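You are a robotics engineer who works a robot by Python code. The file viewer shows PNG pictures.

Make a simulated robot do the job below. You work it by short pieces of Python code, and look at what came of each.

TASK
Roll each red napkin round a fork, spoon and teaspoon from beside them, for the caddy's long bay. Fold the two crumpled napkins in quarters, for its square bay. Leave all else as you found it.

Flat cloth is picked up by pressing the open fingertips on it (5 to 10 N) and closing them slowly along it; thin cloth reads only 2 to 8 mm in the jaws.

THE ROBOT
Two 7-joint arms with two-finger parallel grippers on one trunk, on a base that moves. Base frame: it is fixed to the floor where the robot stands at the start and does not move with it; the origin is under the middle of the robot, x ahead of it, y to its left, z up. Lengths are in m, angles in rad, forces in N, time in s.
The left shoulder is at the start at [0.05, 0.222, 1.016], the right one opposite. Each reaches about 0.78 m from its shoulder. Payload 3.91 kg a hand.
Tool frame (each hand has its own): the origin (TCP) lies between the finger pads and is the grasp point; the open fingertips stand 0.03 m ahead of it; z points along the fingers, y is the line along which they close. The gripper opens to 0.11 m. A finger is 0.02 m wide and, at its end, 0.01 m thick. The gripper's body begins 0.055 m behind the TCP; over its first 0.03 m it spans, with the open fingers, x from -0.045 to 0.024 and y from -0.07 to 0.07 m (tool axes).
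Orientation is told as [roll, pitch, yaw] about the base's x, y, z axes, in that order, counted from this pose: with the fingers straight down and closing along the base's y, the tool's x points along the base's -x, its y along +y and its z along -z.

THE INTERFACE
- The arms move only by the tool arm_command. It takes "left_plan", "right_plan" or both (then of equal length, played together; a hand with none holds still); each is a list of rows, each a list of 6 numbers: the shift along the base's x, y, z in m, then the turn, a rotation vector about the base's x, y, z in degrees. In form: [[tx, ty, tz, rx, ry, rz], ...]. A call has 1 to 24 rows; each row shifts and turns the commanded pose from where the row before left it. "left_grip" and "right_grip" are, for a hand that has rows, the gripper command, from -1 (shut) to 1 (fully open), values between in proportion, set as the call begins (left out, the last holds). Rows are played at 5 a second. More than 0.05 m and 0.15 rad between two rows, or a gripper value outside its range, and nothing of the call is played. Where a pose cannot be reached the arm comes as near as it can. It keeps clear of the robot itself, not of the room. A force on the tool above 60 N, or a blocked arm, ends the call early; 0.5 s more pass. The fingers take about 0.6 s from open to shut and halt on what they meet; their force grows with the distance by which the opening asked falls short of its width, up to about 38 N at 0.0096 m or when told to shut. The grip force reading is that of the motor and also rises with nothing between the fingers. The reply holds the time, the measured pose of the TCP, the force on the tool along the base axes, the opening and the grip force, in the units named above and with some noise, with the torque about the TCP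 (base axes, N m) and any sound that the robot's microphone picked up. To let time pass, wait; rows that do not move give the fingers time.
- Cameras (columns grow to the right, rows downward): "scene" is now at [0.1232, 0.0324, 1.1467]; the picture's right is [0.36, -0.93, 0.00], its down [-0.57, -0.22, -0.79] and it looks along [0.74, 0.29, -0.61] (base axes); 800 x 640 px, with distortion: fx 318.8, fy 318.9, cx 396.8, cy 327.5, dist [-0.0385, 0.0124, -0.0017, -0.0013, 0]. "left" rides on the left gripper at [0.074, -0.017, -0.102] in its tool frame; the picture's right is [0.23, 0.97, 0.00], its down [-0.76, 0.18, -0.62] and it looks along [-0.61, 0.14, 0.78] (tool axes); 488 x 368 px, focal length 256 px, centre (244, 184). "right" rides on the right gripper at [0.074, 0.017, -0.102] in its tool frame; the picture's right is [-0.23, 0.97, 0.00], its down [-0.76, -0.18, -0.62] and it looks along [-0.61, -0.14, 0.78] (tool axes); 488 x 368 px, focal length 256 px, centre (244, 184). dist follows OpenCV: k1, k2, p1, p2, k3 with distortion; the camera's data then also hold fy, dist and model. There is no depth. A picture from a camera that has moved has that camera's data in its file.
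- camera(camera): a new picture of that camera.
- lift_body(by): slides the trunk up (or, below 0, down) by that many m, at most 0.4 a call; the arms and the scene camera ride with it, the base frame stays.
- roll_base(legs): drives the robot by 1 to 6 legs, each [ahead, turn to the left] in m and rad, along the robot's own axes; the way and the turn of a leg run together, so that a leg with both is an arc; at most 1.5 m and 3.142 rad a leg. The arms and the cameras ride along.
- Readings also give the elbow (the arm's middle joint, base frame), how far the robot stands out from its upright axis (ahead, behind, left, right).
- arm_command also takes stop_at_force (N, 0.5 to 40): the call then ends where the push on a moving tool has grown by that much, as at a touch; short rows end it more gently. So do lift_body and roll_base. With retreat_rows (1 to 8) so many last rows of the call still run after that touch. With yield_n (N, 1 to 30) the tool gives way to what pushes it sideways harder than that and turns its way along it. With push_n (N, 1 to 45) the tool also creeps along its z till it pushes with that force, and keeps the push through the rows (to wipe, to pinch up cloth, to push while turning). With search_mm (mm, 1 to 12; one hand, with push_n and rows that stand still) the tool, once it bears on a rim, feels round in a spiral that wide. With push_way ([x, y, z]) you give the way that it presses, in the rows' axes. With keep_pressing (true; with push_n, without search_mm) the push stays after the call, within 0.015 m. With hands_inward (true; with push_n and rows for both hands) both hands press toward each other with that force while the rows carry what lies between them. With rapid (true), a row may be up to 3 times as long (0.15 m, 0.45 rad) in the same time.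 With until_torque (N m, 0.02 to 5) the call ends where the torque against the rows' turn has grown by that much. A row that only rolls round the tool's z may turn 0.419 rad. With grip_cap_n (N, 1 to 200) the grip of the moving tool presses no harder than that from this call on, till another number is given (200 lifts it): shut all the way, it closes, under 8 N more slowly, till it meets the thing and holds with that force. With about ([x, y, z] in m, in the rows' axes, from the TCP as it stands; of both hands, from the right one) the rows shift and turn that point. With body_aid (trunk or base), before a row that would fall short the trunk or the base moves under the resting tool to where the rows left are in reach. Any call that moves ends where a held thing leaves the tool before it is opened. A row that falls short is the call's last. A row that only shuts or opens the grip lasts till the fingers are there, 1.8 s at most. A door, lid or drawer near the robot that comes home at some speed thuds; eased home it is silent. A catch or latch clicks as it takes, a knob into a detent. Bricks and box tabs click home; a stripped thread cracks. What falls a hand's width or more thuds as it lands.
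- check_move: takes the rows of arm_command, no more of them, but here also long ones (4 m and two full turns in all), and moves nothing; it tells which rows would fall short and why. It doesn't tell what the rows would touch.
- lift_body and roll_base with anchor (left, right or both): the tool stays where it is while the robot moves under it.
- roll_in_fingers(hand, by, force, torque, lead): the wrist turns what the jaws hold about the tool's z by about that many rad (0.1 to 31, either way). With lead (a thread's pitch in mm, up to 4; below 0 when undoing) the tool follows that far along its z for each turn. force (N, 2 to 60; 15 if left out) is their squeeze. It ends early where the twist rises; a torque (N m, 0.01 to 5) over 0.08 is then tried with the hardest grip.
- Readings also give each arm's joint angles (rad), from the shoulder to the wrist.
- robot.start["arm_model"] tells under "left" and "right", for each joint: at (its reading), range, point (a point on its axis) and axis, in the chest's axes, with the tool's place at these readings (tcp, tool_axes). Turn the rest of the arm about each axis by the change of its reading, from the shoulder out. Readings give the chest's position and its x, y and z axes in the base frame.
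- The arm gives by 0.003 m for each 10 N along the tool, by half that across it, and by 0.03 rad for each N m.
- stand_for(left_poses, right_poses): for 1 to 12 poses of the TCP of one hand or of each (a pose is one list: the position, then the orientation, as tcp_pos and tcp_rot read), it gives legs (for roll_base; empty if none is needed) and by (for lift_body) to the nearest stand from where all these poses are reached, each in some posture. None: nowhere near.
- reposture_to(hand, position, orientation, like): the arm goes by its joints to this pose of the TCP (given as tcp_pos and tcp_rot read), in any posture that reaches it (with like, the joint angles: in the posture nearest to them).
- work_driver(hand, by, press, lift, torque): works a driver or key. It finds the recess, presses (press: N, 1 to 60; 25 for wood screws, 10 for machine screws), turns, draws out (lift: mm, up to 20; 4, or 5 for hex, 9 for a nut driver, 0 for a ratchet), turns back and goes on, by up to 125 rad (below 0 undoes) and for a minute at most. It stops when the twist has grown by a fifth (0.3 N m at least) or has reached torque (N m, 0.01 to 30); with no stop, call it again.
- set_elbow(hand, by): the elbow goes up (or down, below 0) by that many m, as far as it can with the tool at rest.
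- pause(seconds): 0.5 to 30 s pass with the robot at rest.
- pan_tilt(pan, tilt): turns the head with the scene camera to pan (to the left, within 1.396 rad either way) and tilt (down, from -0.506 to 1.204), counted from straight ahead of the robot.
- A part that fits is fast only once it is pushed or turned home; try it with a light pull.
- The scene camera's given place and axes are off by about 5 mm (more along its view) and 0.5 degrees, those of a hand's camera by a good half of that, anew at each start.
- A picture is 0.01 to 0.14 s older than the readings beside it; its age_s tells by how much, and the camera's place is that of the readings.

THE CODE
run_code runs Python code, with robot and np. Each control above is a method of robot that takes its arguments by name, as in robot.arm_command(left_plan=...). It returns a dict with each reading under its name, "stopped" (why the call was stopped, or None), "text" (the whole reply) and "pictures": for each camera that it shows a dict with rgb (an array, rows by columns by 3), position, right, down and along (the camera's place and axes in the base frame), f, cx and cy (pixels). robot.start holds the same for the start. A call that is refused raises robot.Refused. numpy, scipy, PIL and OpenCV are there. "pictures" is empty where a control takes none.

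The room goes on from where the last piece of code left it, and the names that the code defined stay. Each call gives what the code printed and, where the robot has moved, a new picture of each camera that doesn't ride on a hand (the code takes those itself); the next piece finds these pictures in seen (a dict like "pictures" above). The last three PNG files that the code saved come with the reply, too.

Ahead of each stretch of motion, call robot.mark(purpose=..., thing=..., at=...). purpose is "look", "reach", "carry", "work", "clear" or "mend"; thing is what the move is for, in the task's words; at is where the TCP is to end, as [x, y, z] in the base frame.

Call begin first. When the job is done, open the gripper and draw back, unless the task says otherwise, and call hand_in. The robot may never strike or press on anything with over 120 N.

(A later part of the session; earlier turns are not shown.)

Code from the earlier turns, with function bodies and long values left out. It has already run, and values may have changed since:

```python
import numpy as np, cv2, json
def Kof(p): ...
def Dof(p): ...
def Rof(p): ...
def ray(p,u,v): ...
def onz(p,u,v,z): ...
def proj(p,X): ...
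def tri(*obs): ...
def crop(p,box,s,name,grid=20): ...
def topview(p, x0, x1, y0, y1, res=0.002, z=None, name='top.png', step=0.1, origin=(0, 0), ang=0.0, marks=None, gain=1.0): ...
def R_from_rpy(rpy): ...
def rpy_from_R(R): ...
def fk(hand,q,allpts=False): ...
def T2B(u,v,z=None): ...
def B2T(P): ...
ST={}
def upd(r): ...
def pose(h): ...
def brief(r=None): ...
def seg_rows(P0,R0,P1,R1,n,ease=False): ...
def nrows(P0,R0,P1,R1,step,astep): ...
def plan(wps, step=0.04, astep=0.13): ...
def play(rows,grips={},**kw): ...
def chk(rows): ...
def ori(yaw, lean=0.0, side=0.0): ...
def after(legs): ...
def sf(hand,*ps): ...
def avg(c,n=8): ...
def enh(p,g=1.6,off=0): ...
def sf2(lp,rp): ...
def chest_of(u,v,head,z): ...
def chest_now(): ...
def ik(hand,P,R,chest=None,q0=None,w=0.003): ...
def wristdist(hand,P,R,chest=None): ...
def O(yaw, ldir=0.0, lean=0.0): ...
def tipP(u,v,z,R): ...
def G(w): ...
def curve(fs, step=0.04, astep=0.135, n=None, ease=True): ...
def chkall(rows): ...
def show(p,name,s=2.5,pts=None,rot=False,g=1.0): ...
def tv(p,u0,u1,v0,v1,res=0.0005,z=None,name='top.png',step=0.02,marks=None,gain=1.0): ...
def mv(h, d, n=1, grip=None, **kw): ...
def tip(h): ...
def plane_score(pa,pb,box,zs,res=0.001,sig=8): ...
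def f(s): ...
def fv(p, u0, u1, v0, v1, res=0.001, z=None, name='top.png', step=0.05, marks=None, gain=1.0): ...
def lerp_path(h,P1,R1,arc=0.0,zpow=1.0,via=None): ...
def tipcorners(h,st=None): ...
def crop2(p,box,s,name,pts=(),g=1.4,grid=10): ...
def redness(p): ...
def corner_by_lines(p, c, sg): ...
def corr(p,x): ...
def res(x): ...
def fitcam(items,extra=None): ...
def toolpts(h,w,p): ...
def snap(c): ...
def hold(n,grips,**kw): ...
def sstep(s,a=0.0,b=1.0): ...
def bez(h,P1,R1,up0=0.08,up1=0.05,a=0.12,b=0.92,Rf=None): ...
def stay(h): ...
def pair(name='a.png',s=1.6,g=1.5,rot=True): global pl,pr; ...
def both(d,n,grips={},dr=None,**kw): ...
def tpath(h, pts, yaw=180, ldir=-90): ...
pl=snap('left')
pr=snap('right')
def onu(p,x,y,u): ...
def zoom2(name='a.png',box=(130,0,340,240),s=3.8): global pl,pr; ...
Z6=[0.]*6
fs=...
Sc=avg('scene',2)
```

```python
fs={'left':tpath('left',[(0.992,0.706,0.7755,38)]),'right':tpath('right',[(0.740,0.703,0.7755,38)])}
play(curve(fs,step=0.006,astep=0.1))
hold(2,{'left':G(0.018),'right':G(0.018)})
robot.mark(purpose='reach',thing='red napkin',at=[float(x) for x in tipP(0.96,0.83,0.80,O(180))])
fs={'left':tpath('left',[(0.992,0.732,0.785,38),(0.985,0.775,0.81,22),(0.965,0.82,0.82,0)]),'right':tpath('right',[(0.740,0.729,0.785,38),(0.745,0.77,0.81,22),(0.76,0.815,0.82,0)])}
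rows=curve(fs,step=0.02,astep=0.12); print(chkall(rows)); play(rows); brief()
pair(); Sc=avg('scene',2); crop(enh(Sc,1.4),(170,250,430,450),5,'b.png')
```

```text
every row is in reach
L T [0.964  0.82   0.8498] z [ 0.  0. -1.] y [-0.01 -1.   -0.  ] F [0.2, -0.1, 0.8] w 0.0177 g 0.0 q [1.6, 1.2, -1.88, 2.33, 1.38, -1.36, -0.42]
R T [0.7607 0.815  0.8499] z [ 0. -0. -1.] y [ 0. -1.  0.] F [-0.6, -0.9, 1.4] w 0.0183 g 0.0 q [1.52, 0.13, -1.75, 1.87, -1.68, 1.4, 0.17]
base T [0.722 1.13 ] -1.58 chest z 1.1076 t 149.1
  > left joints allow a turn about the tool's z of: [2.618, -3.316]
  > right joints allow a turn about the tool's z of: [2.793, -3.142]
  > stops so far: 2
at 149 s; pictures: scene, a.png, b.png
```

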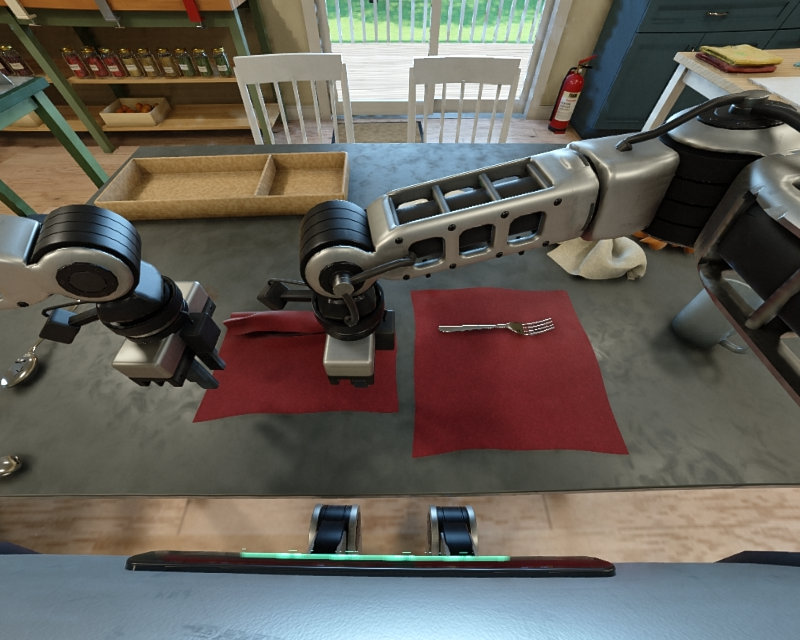

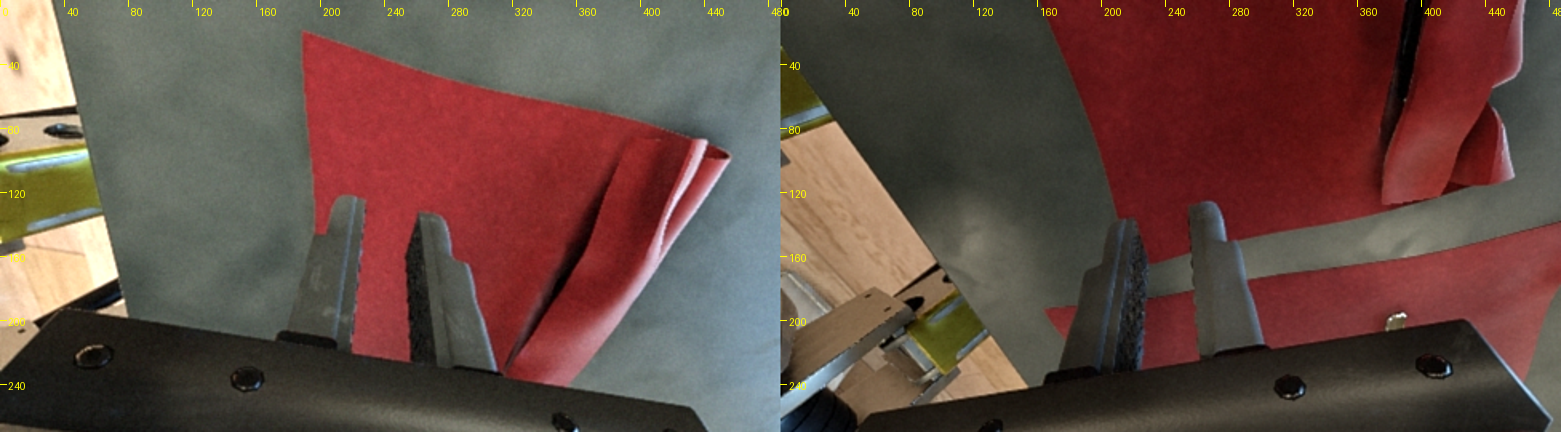

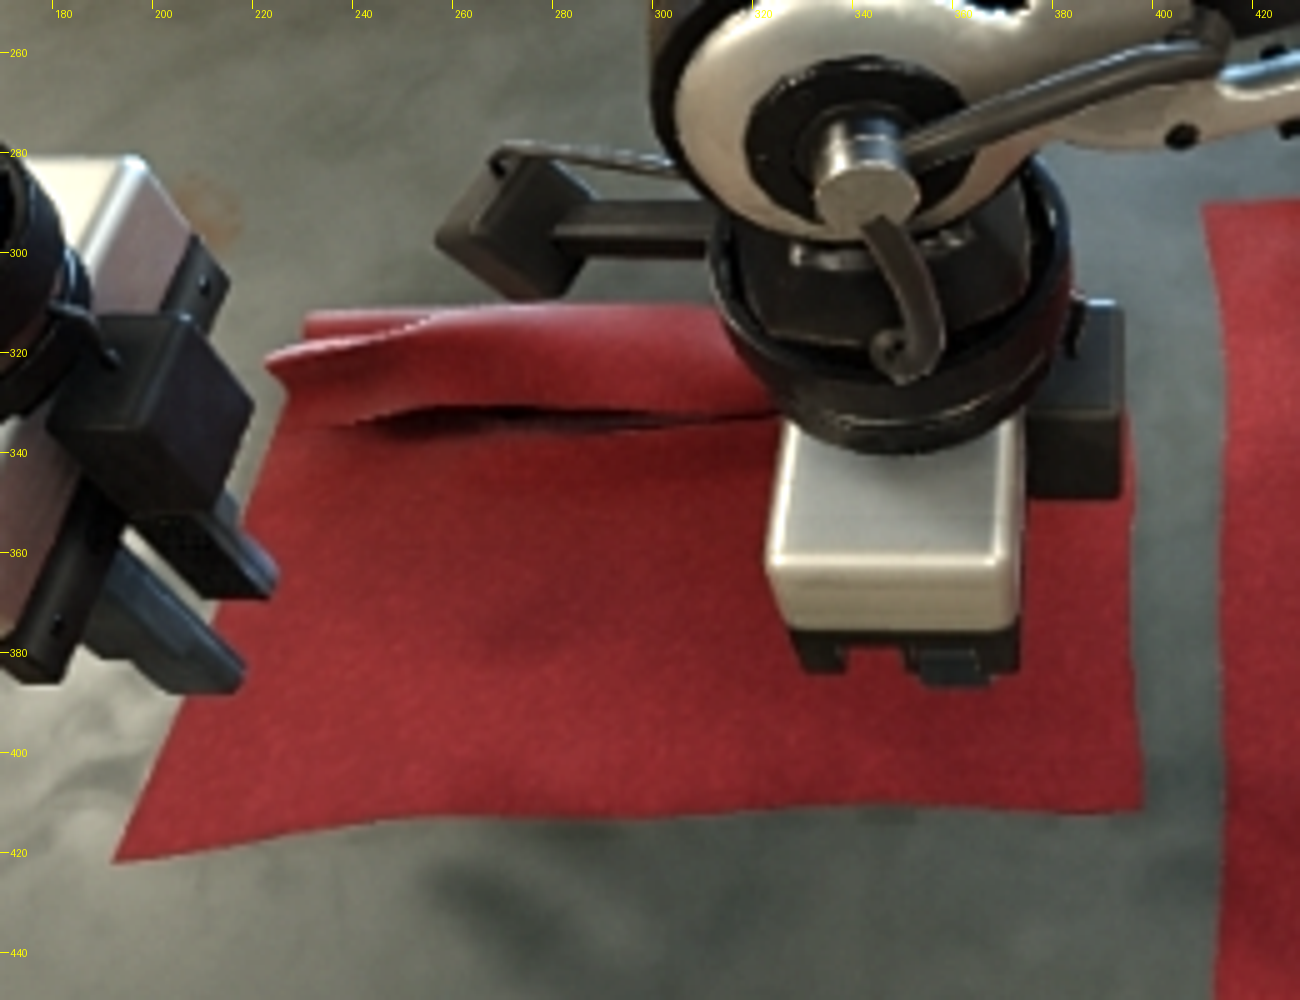

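```python
for q,z in [((190,21),0.761),((196,140),0.761),((194,95),0.761),((392,87),0.765),((456,97),0.765),((340,200),0.772),((372,212),0.775)]: print('L',q,B2T(onz(pl,*q,z)).round(4))
for q,z in [((208,135),0.761),((190,60),0.761),((376,127),0.765),((458,111),0.765),((380,40),0.765),((463,40),0.775)]: print('R',q,B2T(onz(pr,*q,z)).round(4))
fv(Sc,0.66,1.05,0.58,0.93,0.0005,z=0.762,gain=1.4,step=0.02)
show(pl,'a.png',2,g=1.6); show(pr,'b.png',2,g=1.6)
```

```text
L (190, 21) [1.0099 0.8609 0.761 ]
L (196, 140) [0.9269 0.8481 0.761 ]
L (194, 95) [0.964  0.8536 0.761 ]
L (392, 87) [1.0023 0.7163 0.765 ]
L (456, 97) [1.0062 0.6665 0.765 ]
L (340, 200) [0.8998 0.7089 0.772 ]
L (372, 212) [0.8945 0.674  0.775 ]
R (208, 135) [0.7439 0.8475 0.761 ]
R (190, 60) [0.8012 0.842  0.761 ]
R (376, 127) [0.7227 0.7147 0.765 ]
R (458, 111) [0.7225 0.655  0.765 ]
R (380, 40) [0.7857 0.7175 0.765 ]
R (463, 40) [0.777  0.6723 0.775 ]
at 149 s; pictures: top.png, a.png, b.png
```

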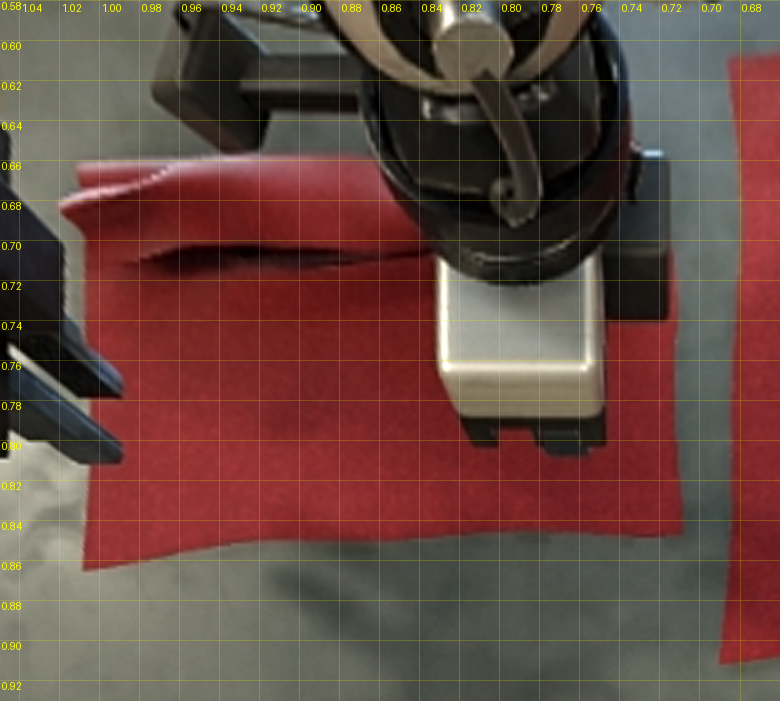

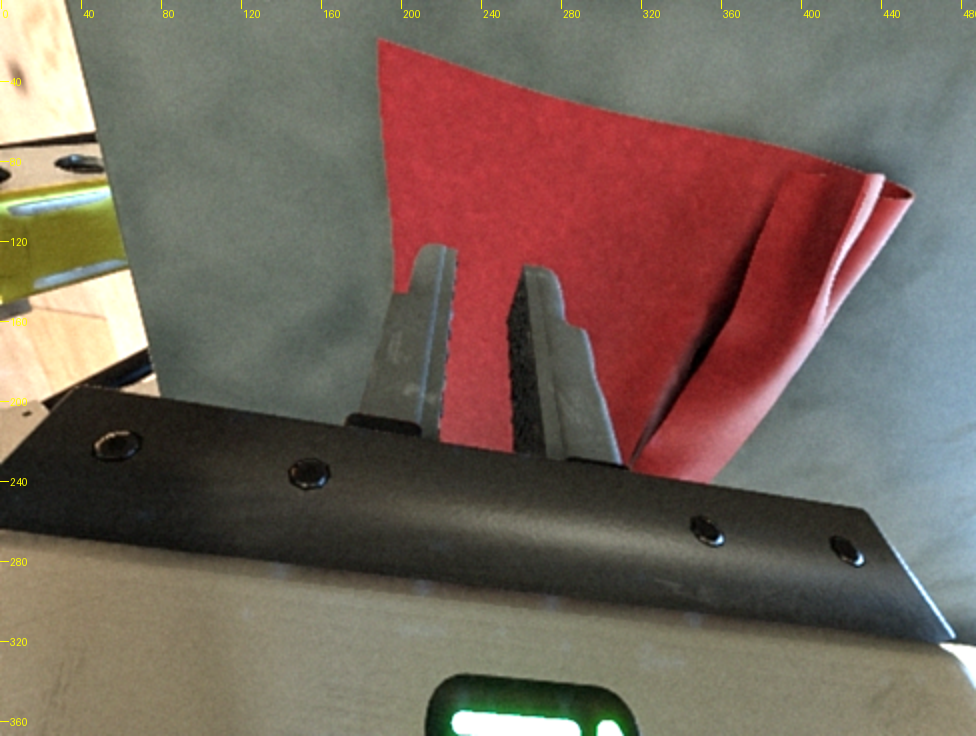

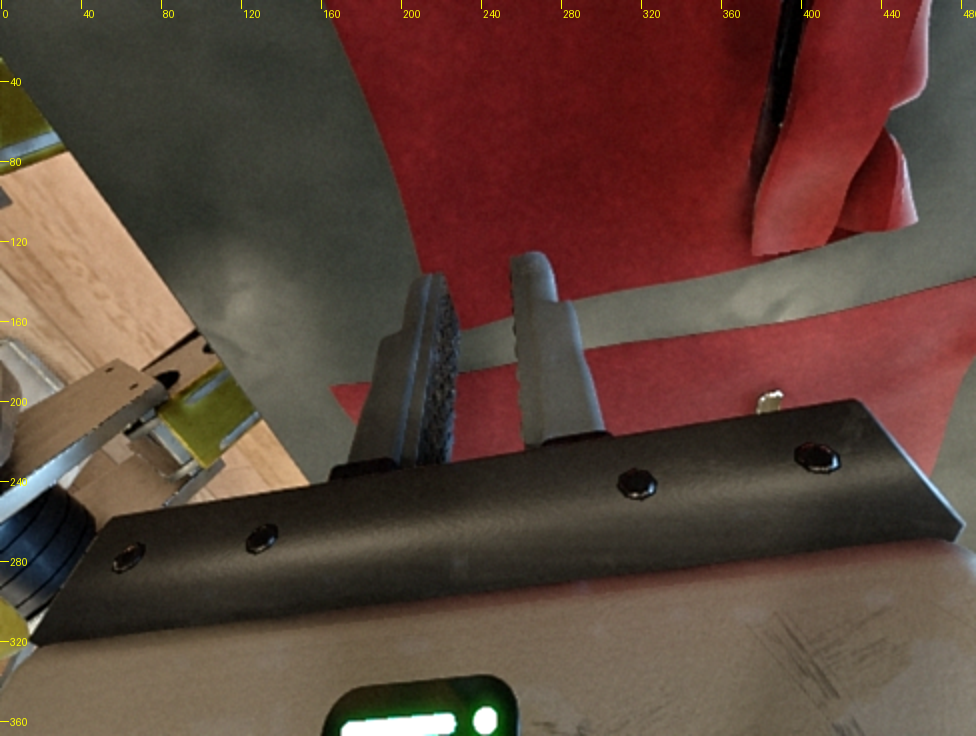

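```python
Rv=O(180,-90,0.3); W=0.057
robot.mark(purpose='reach',thing='red napkin',at=[float(x) for x in tipP(0.965,0.83,0.761,Rv)])
rows=plan({'left':[(tipP(0.965,0.8305,0.775,Rv),Rv),(tipP(0.965,0.8305,0.7615,Rv),Rv)],'right':[(tipP(0.765,0.8225,0.775,Rv),Rv),(tipP(0.765,0.8225,0.762,Rv),Rv)]},step=[0.02,0.007])
play(rows,{'left':G(W),'right':G(W)})
robot.mark(purpose='work',thing='red napkin',at=[float(x) for x in tipP(0.965,0.655,0.775,Rv)])
play({'left':[Z6]*3,'right':[Z6]*3},push_n=7); print(tip('left'),tip('right'),ST['left_ft_force'],ST['right_ft_force'],ST['time_s'])
both([0,-0.028,0],13,{'left':-1,'right':-1},push_n=7,grip_cap_n=7.5); brief()
zoom2(box=(140,0,480,240),s=2.3)
```

```text
[0.96487554 0.83053811 0.7608003 ] [0.76473023 0.82214844 0.76090051] [1.6, 0.2, 7.3] [-2.7, -0.5, 8.7] 151.3
L T [0.9656 0.8032 0.7907] z [ 0.   -0.01 -1.  ] y [ 0.   -1.    0.01] F [0.0, 1.4, 6.5] w 0.014 g 1.6 q [1.44, 1.13, -1.92, 2.19, 1.23, -1.23, -0.42]
R T [0.7657 0.7948 0.791 ] z [ 0.   -0.01 -1.  ] y [ 0.   -1.    0.01] F [-1.0, 1.6, 8.3] w 0.012 g 6.6 q [1.43, 0.09, -1.85, 1.72, -1.76, 1.3, 0.1]
base T [0.722 1.13 ] -1.58 chest z 1.1074 t 154.4
  > left joints allow a turn about the tool's z of: [2.618, -3.491]
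  > right joints allow a turn about the tool's z of: [3.316, -2.967]
  > stops so far: 2
at 154 s; pictures: scene, a.png
```

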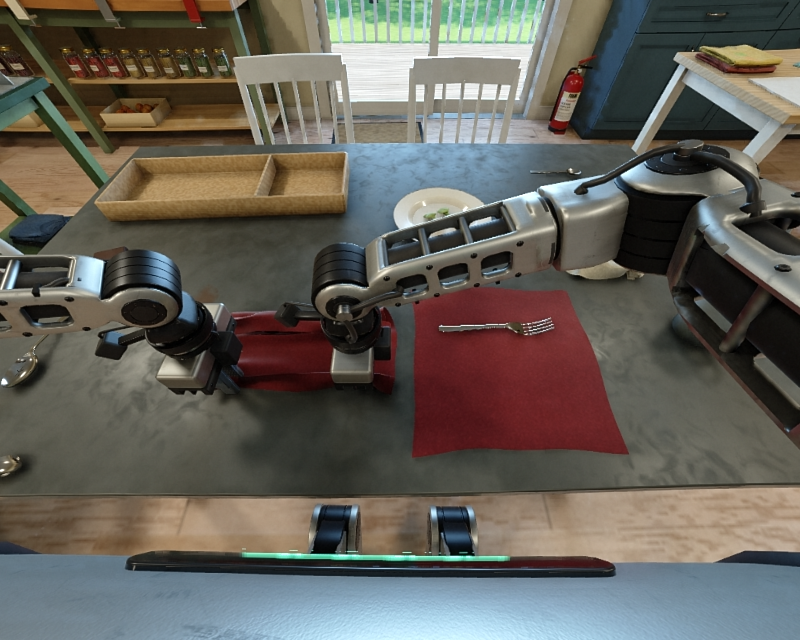

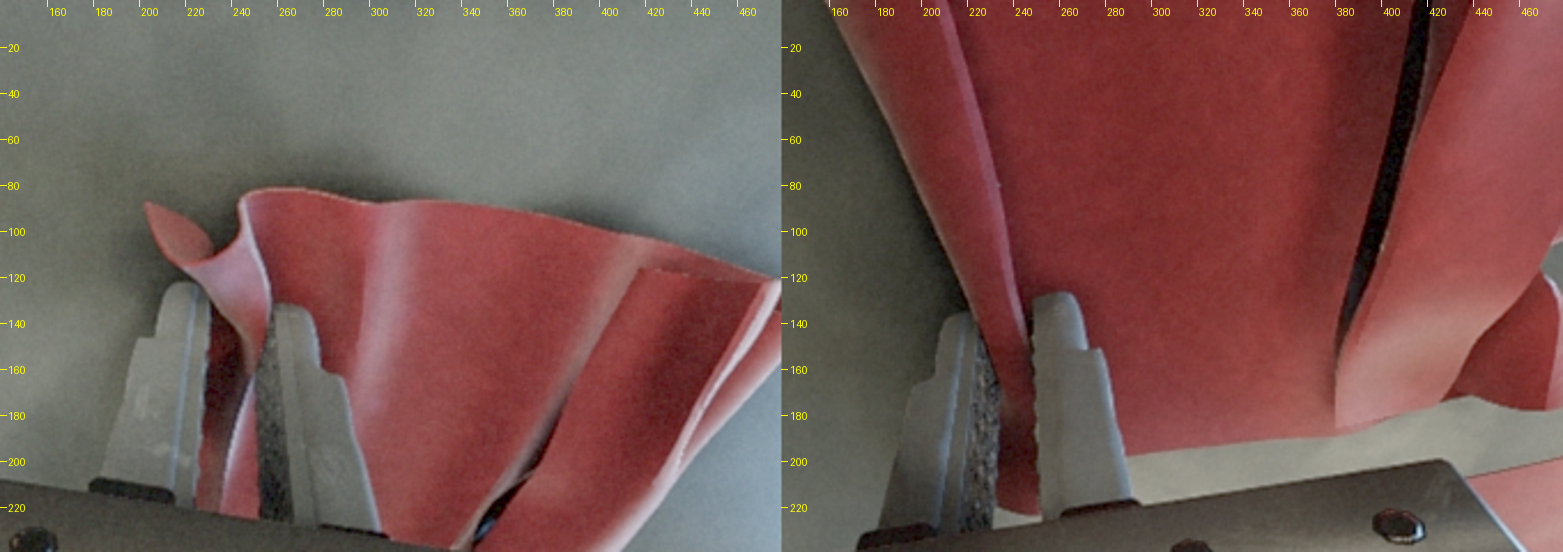

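```python
hold(2,{'left':-1,'right':-1},grip_cap_n=20); print(ST['left_width'],ST['right_width'],tip('left'),tip('right'))
dz=0.004
fs={'left':tpath('left',[(0.965,0.793,0.795+dz,0),(0.965,0.765,0.828+dz,-2),(0.965,0.717,0.843+dz,-5),(0.965,0.674,0.829+dz,-8),(0.965,0.655,0.797+dz,-10)]),
    'right':tpath('right',[(0.765,0.786,0.792+dz,0),(0.765,0.760,0.822+dz,-2),(0.765,0.717,0.836+dz,-5),(0.765,0.677,0.823+dz,-8),(0.765,0.658,0.797+dz,-10)])}
rows=curve(fs,step=0.016,astep=0.1); print(len(rows['left']),chkall(rows))
assert min(ST['left_width'],ST['right_width'])>0.001
play(rows); brief(); print(tip('left'),tip('right'))
zoom2(box=(100,0,360,240),s=3.0); Sc=avg('scene',2); crop(enh(Sc,1.4),(190,250,430,400),6,'b.png')
```

```text
0.0021 0.0078 [0.96518879 0.80202034 0.76090087] [0.76572915 0.79395299 0.76100187]
15 every row is in reach
L T [0.9652 0.6503 0.8279] z [ 0.    0.17 -0.98] y [ 0.   -0.98 -0.17] F [-0.8, 0.5, 2.4] w 0.0021 g 19.1 q [1.51, 0.74, -1.78, 1.42, 1.68, -1.45, -0.9]
R T [0.7645 0.6535 0.8279] z [-0.    0.18 -0.98] y [-0.   -0.98 -0.18] F [-0.9, -1.8, 1.8] w 0.0022 g 18.5 q [1.44, -0.08, -1.7, 0.92, -1.46, 1.5, -0.59]
base T [0.722 1.13 ] -1.58 chest z 1.1068 t 159.1
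  > left joints allow a turn about the tool's z of: [2.094, -3.84]
  > right joints allow a turn about the tool's z of: [3.665, -2.269]
  > stops so far: 2
[0.96520304 0.65548187 0.79835826] [0.7644327  0.65890697 0.79838493]
at 159 s; pictures: scene, a.png, b.png
```

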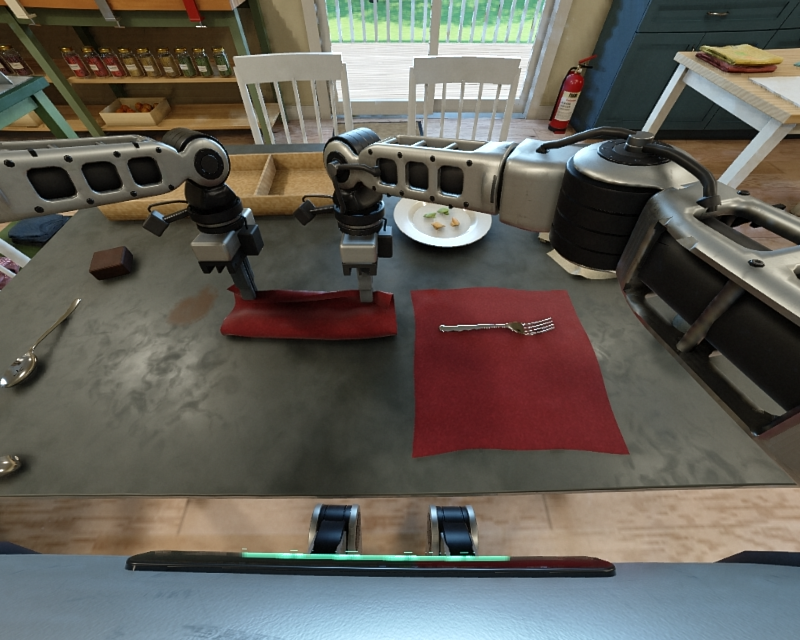

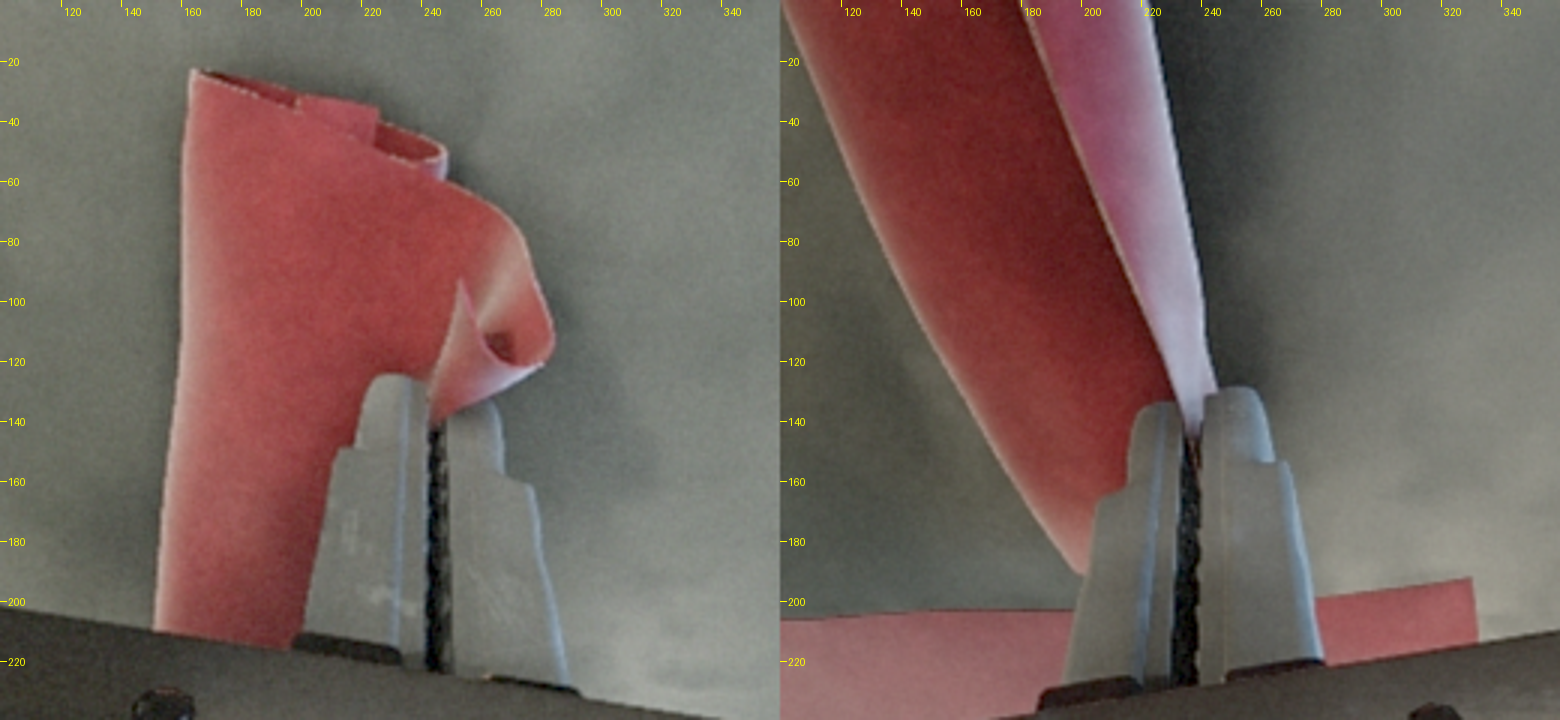

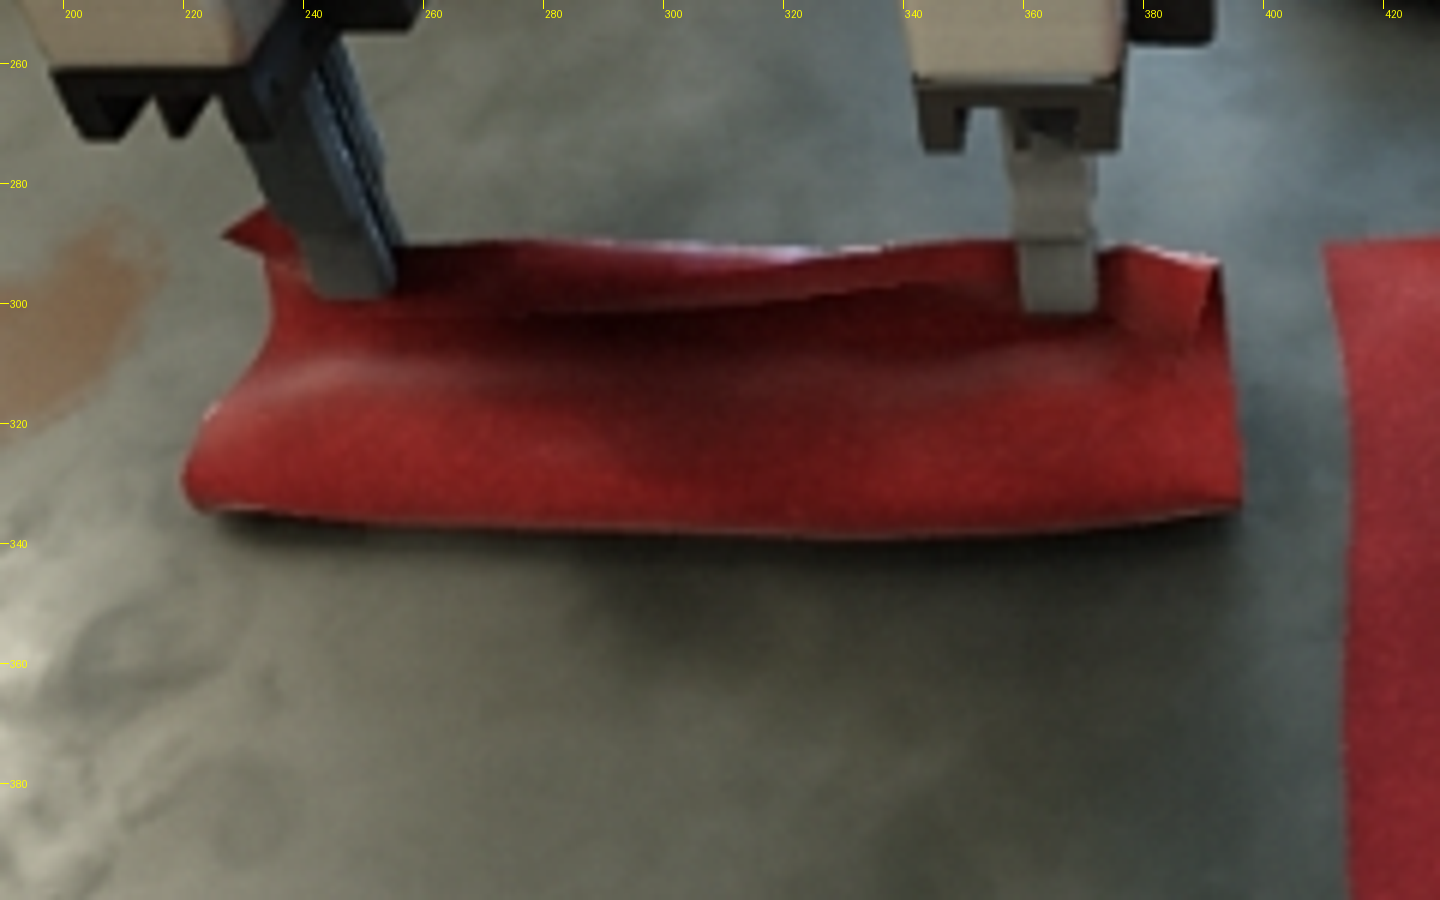

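```python
fs={'left':tpath('left',[(0.965,0.646,0.784,-10),(0.965,0.644,0.769,-10)]),'right':tpath('right',[(0.765,0.649,0.784,-10),(0.765,0.647,0.769,-10)])}
rows=curve(fs,step=0.009); print(chkall(rows)); play(rows); brief(); print(tip('left'),tip('right'))
zoom2(box=(100,0,360,240),s=3.0); Sc=avg('scene',2); crop(enh(Sc,1.4),(190,250,430,400),6,'b.png')
print([B2T(onz(Sc,*q,0.77)).round(3) for q in [(222,334),(300,338),(396,333)]])
```

```text
every row is in reach
L T [0.9654 0.6383 0.7992] z [ 0.    0.17 -0.99] y [ 0.   -0.99 -0.17] F [2.7, 0.9, -1.3] w 0.0021 g 19.9 q [1.45, 0.69, -1.78, 1.32, 1.66, -1.4, -0.95]
R T [0.7654 0.6414 0.7984] z [-0.    0.18 -0.98] y [ 0.   -0.98 -0.18] F [-0.7, 0.5, 2.9] w 0.0022 g 18.3 q [1.38, -0.14, -1.72, 0.76, -1.48, 1.47, -0.69]
base T [0.722 1.13 ] -1.58 chest z 1.1068 t 160.6
  > left joints allow a turn about the tool's z of: [1.92, -4.014]
  > right joints allow a turn about the tool's z of: [3.665, -2.269]
  > stops so far: 2
[0.96546386 0.64349248 0.76964788] [0.76521552 0.64669096 0.76887424]
[array([1.007, 0.716, 0.77 ]), array([0.873, 0.723, 0.77 ]), array([0.712, 0.713, 0.77 ])]
at 161 s; pictures: scene, a.png, b.png
```

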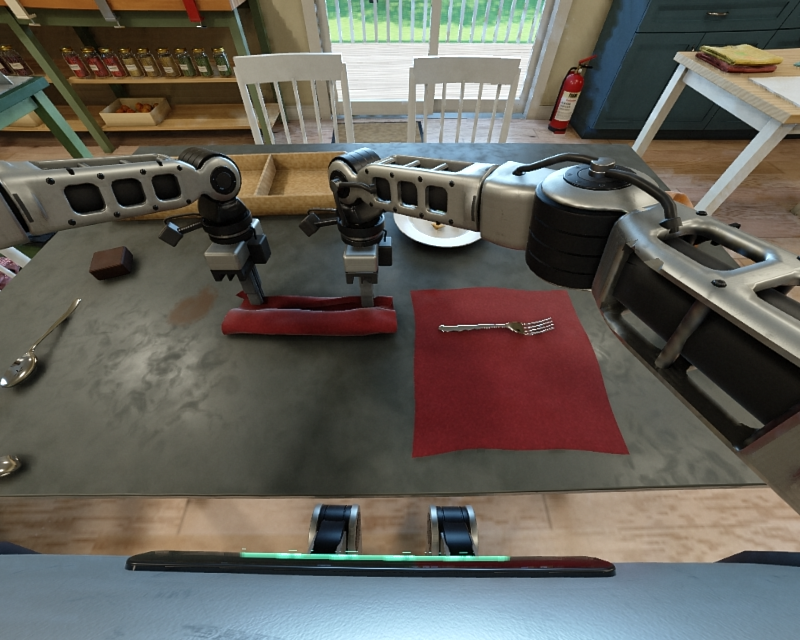

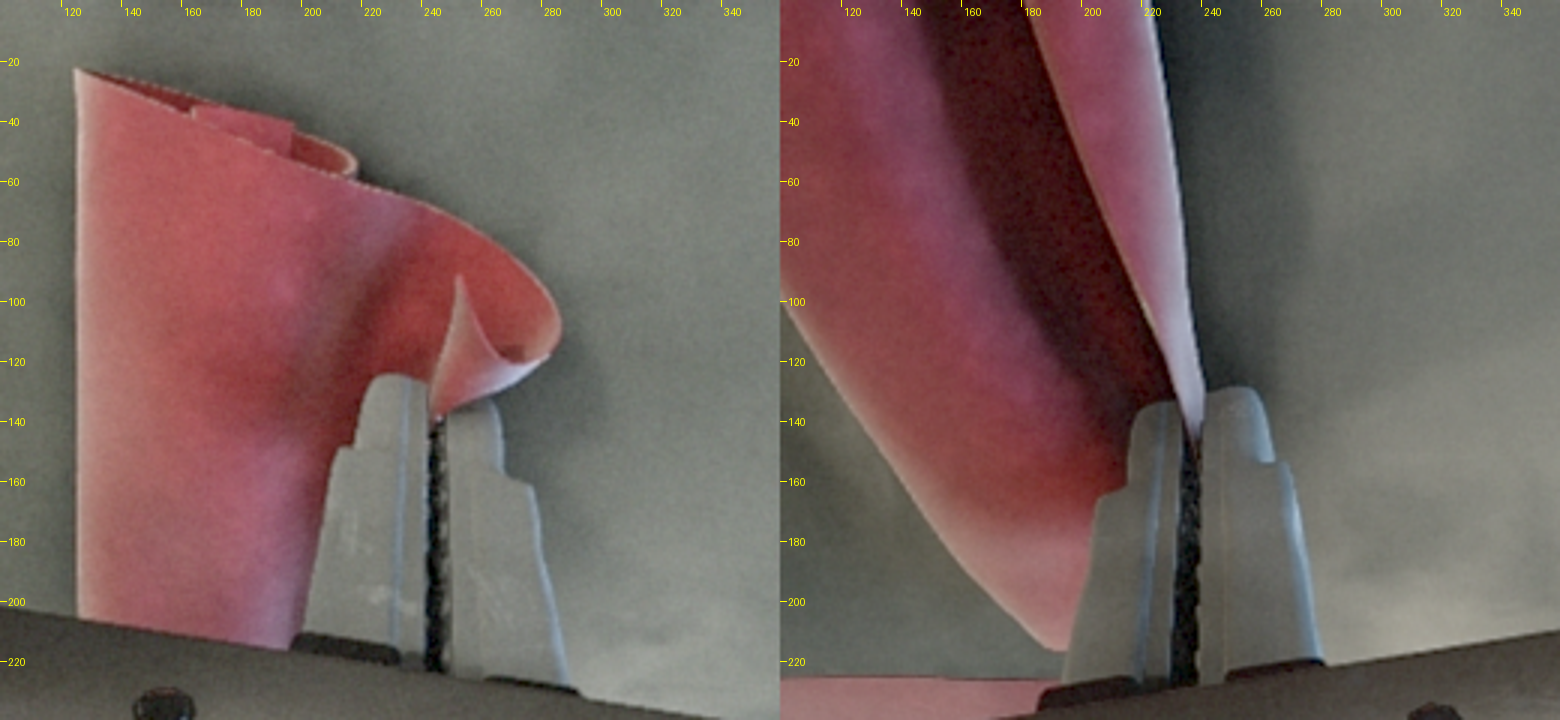

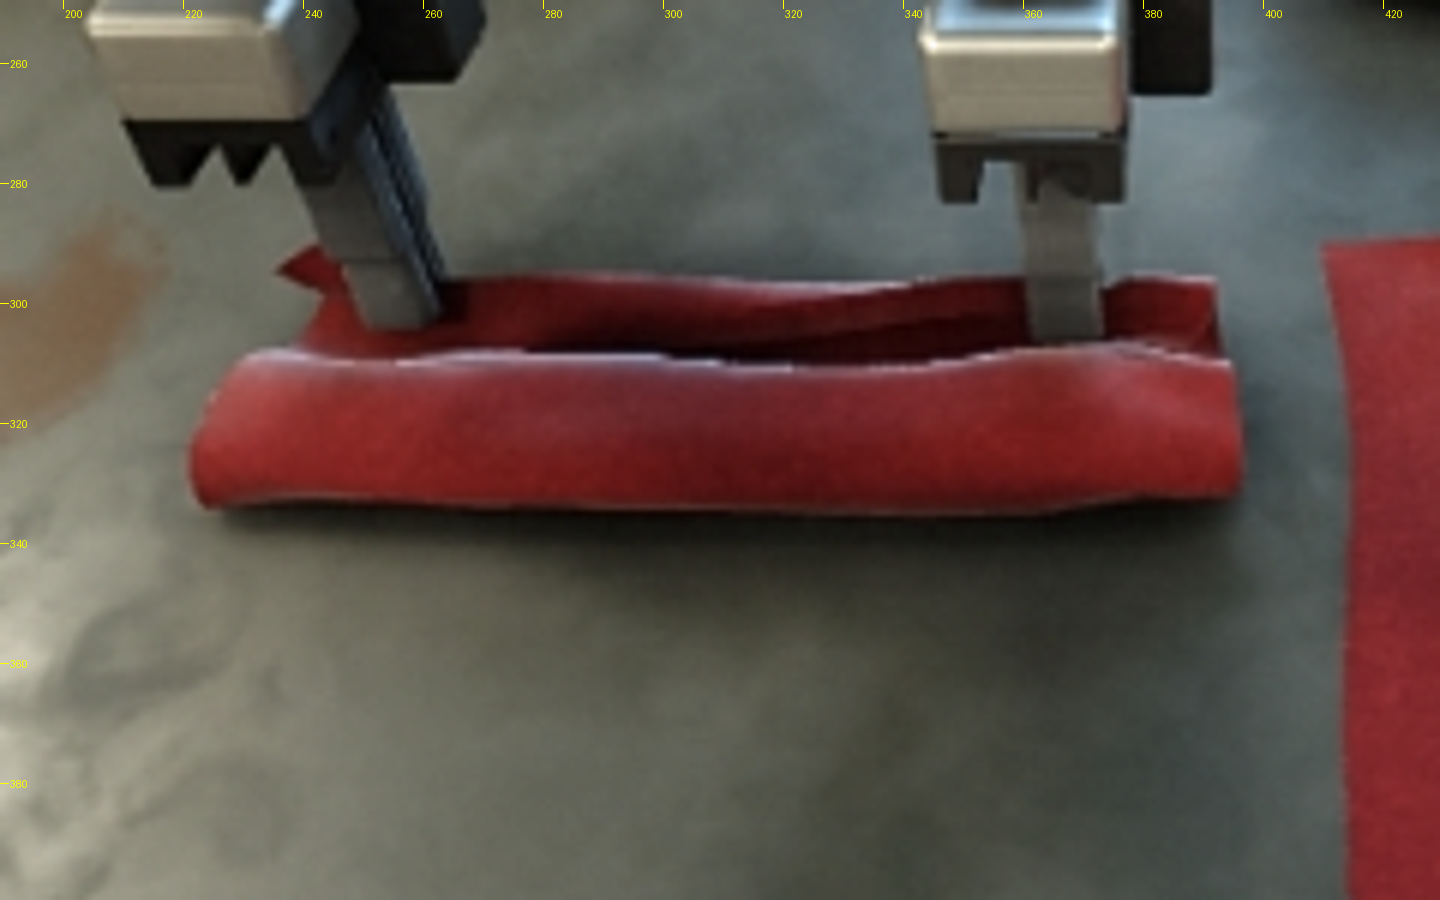

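```python
robot.mark(purpose='clear',thing='red napkin',at=[float(x) for x in tipP(0.765,0.6,0.80,O(180))])
fs={'left':tpath('left',[(0.965,0.630,0.768,-6),(0.965,0.605,0.768,0),(0.965,0.595,0.80,4)]),'right':tpath('right',[(0.765,0.633,0.768,-6),(0.765,0.608,0.768,1),(0.765,0.598,0.80,5)])}
rows=curve(fs,step=0.012); print(chkall(rows)); play(rows,{'left':G(0.026),'right':G(0.026)}); brief()
zoom2(box=(20,0,320,240),s=2.6); Sc=avg('scene',2); crop(enh(Sc,1.4),(190,250,430,400),6,'b.png')
crop(enh(Sc,1.5),(0,280,120,490),5,'c.png',10)
```

```text
every row is in reach
L T [0.9652 0.5971 0.8301] z [-0.   -0.07 -1.  ] y [-0.01 -1.    0.07] F [0.9, 2.0, -2.2] w 0.0261 g 0.0 q [1.52, 0.73, -1.78, 1.38, 1.53, -1.27, -0.9]
R T [0.7648 0.6006 0.8303] z [ 0.   -0.09 -1.  ] y [-0.   -1.    0.09] F [0.5, 1.1, -0.7] w 0.0263 g 0.1 q [1.48, -0.08, -1.75, 0.91, -1.61, 1.32, -0.56]
base T [0.722 1.13 ] -1.58 chest z 1.1063 t 162.4
  > left joints allow a turn about the tool's z of: [2.094, -3.84]
  > right joints allow a turn about the tool's z of: [3.491, -2.443]
  > stops so far: 2
at 162 s; pictures: scene, a.png, b.png, c.png
```

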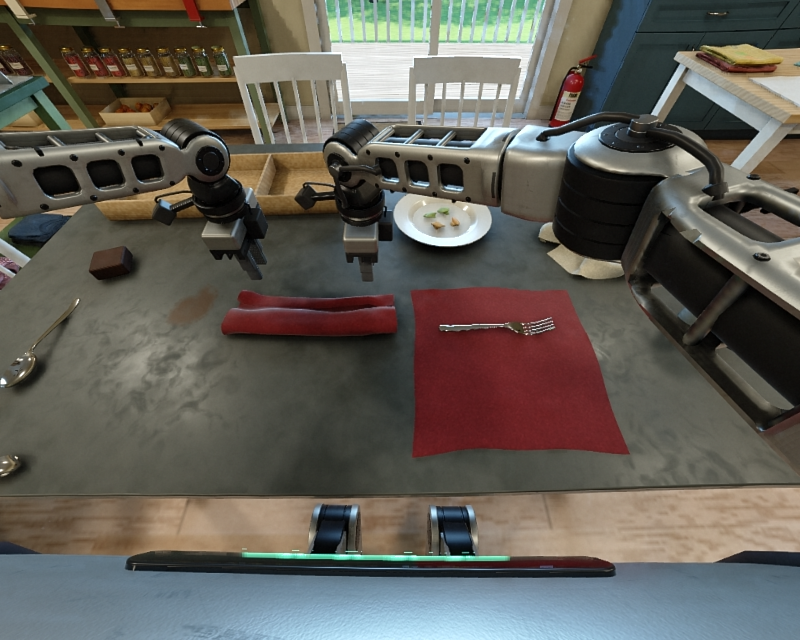

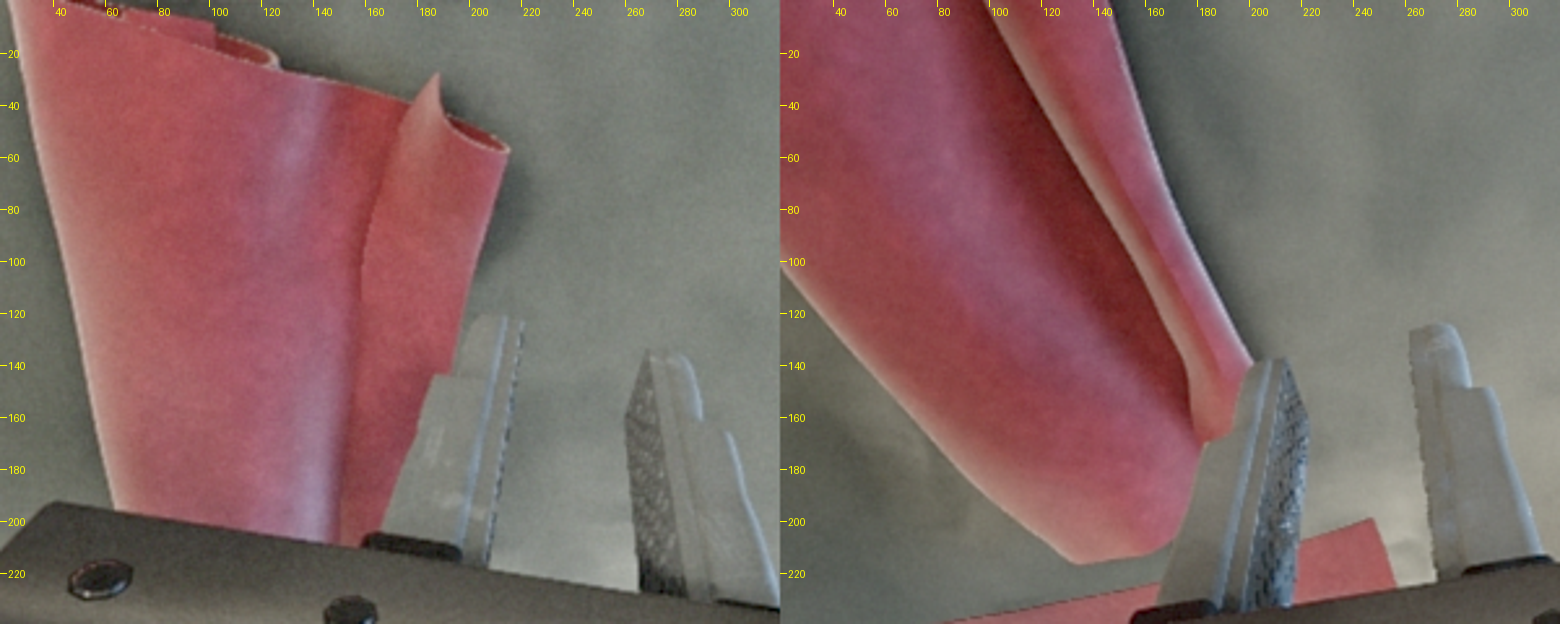

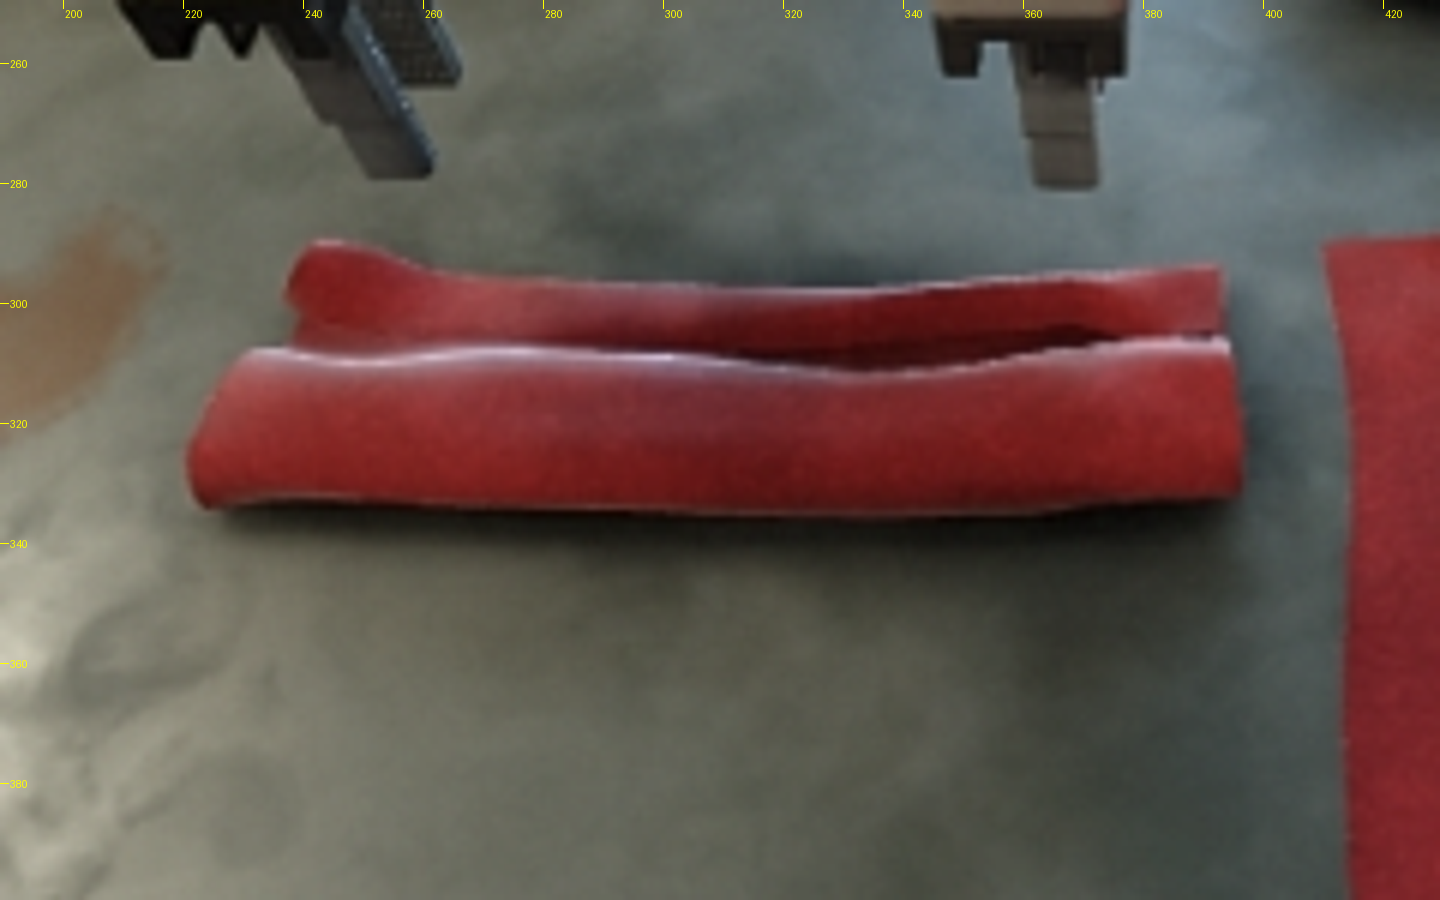

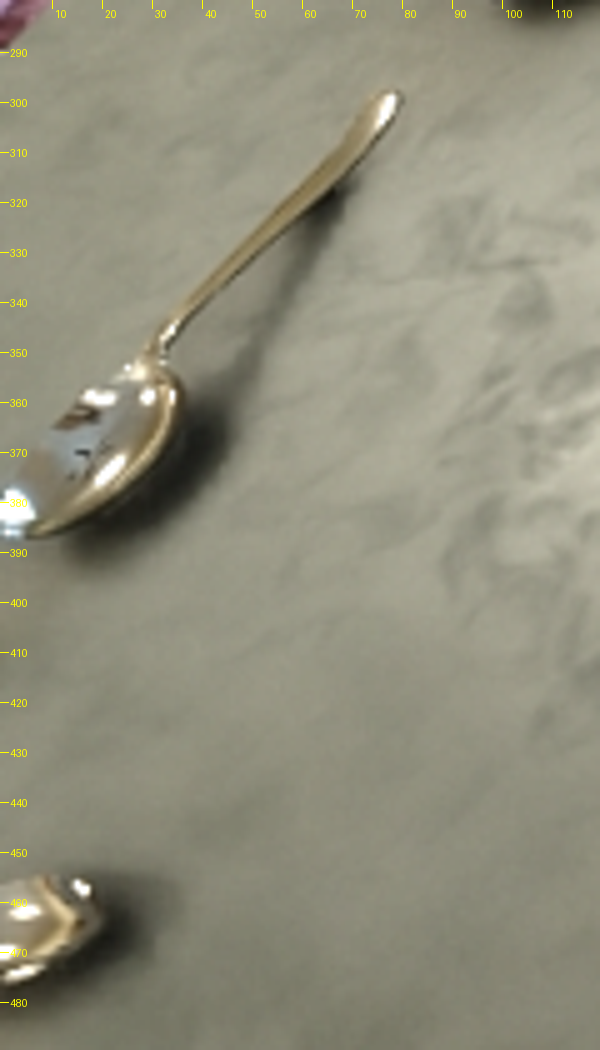

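```python
a=B2T(onz(Sc,78.5,298,0.768)); b=B2T(onz(Sc,29.5,351,0.775)); m=B2T(onz(Sc,63,316,0.763)); print(a,b,m)
d=(a-b)[:2]; ang=float(np.degrees(np.arctan2(d[1],d[0]))); d/=np.linalg.norm(d); g=b[:2]+0.034*d; print(ang,g)
Rl=O(ang,ang,20); Rr=O(180)
robot.mark(purpose='reach',thing='spoon',at=[float(x) for x in tipP(*g,0.765,Rl)])
rows=curve({'left':bez('left',tipP(g[0],g[1]+0.004,0.805,Rl),Rl,0.07,0.08,a=0.05,b=0.95),'right':bez('right',tipP(0.36,0.80,0.89,Rr),Rr,0.12,0.02)},step=0.045)
print(len(rows['left']),chkall(rows)); play(rows,{'left':G(0.034)}); brief()
pl=snap('left'); show(pl,'a.png',2,pts=[(*g,0.771)])
fv(pl,1.2,1.4,0.6,0.84,0.0003,z=0.77,step=0.02,gain=1.3,name='b.png')
```

```text
[1.30801407 0.63465648 0.768     ] [1.31265931 0.75505477 0.775     ] [1.31805245 0.6734496  0.763     ]
-92.20950601460086 [1.31134849 0.72108005]
14 every row is in reach
L T [1.3121 0.7362 0.8326] z [-0.01 -0.34 -0.94] y [ 1.   -0.03 -0.  ] F [-1.1, 1.4, -0.5] w 0.0341 g 0.0 q [1.44, 1.6, -1.77, 1.4, 1.73, -0.91, -0.28]
R T [0.3597 0.8002 0.9198] z [ 0.   -0.01 -1.  ] y [ 0.   -1.    0.01] F [1.1, -0.9, 1.5] w 0.0263 g 0.0 q [1.7, 1.5, -1.7, 2.15, -1.57, 1.56, -0.93]
base T [0.722 1.13 ] -1.58 chest z 1.1073 t 165.6
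  > left joints allow a turn about the tool's z of: [2.618, -3.142]
  > right joints allow a turn about the tool's z of: [3.84, -2.094]
  > stops so far: 2
at 166 s; pictures: scene, a.png, b.png
```

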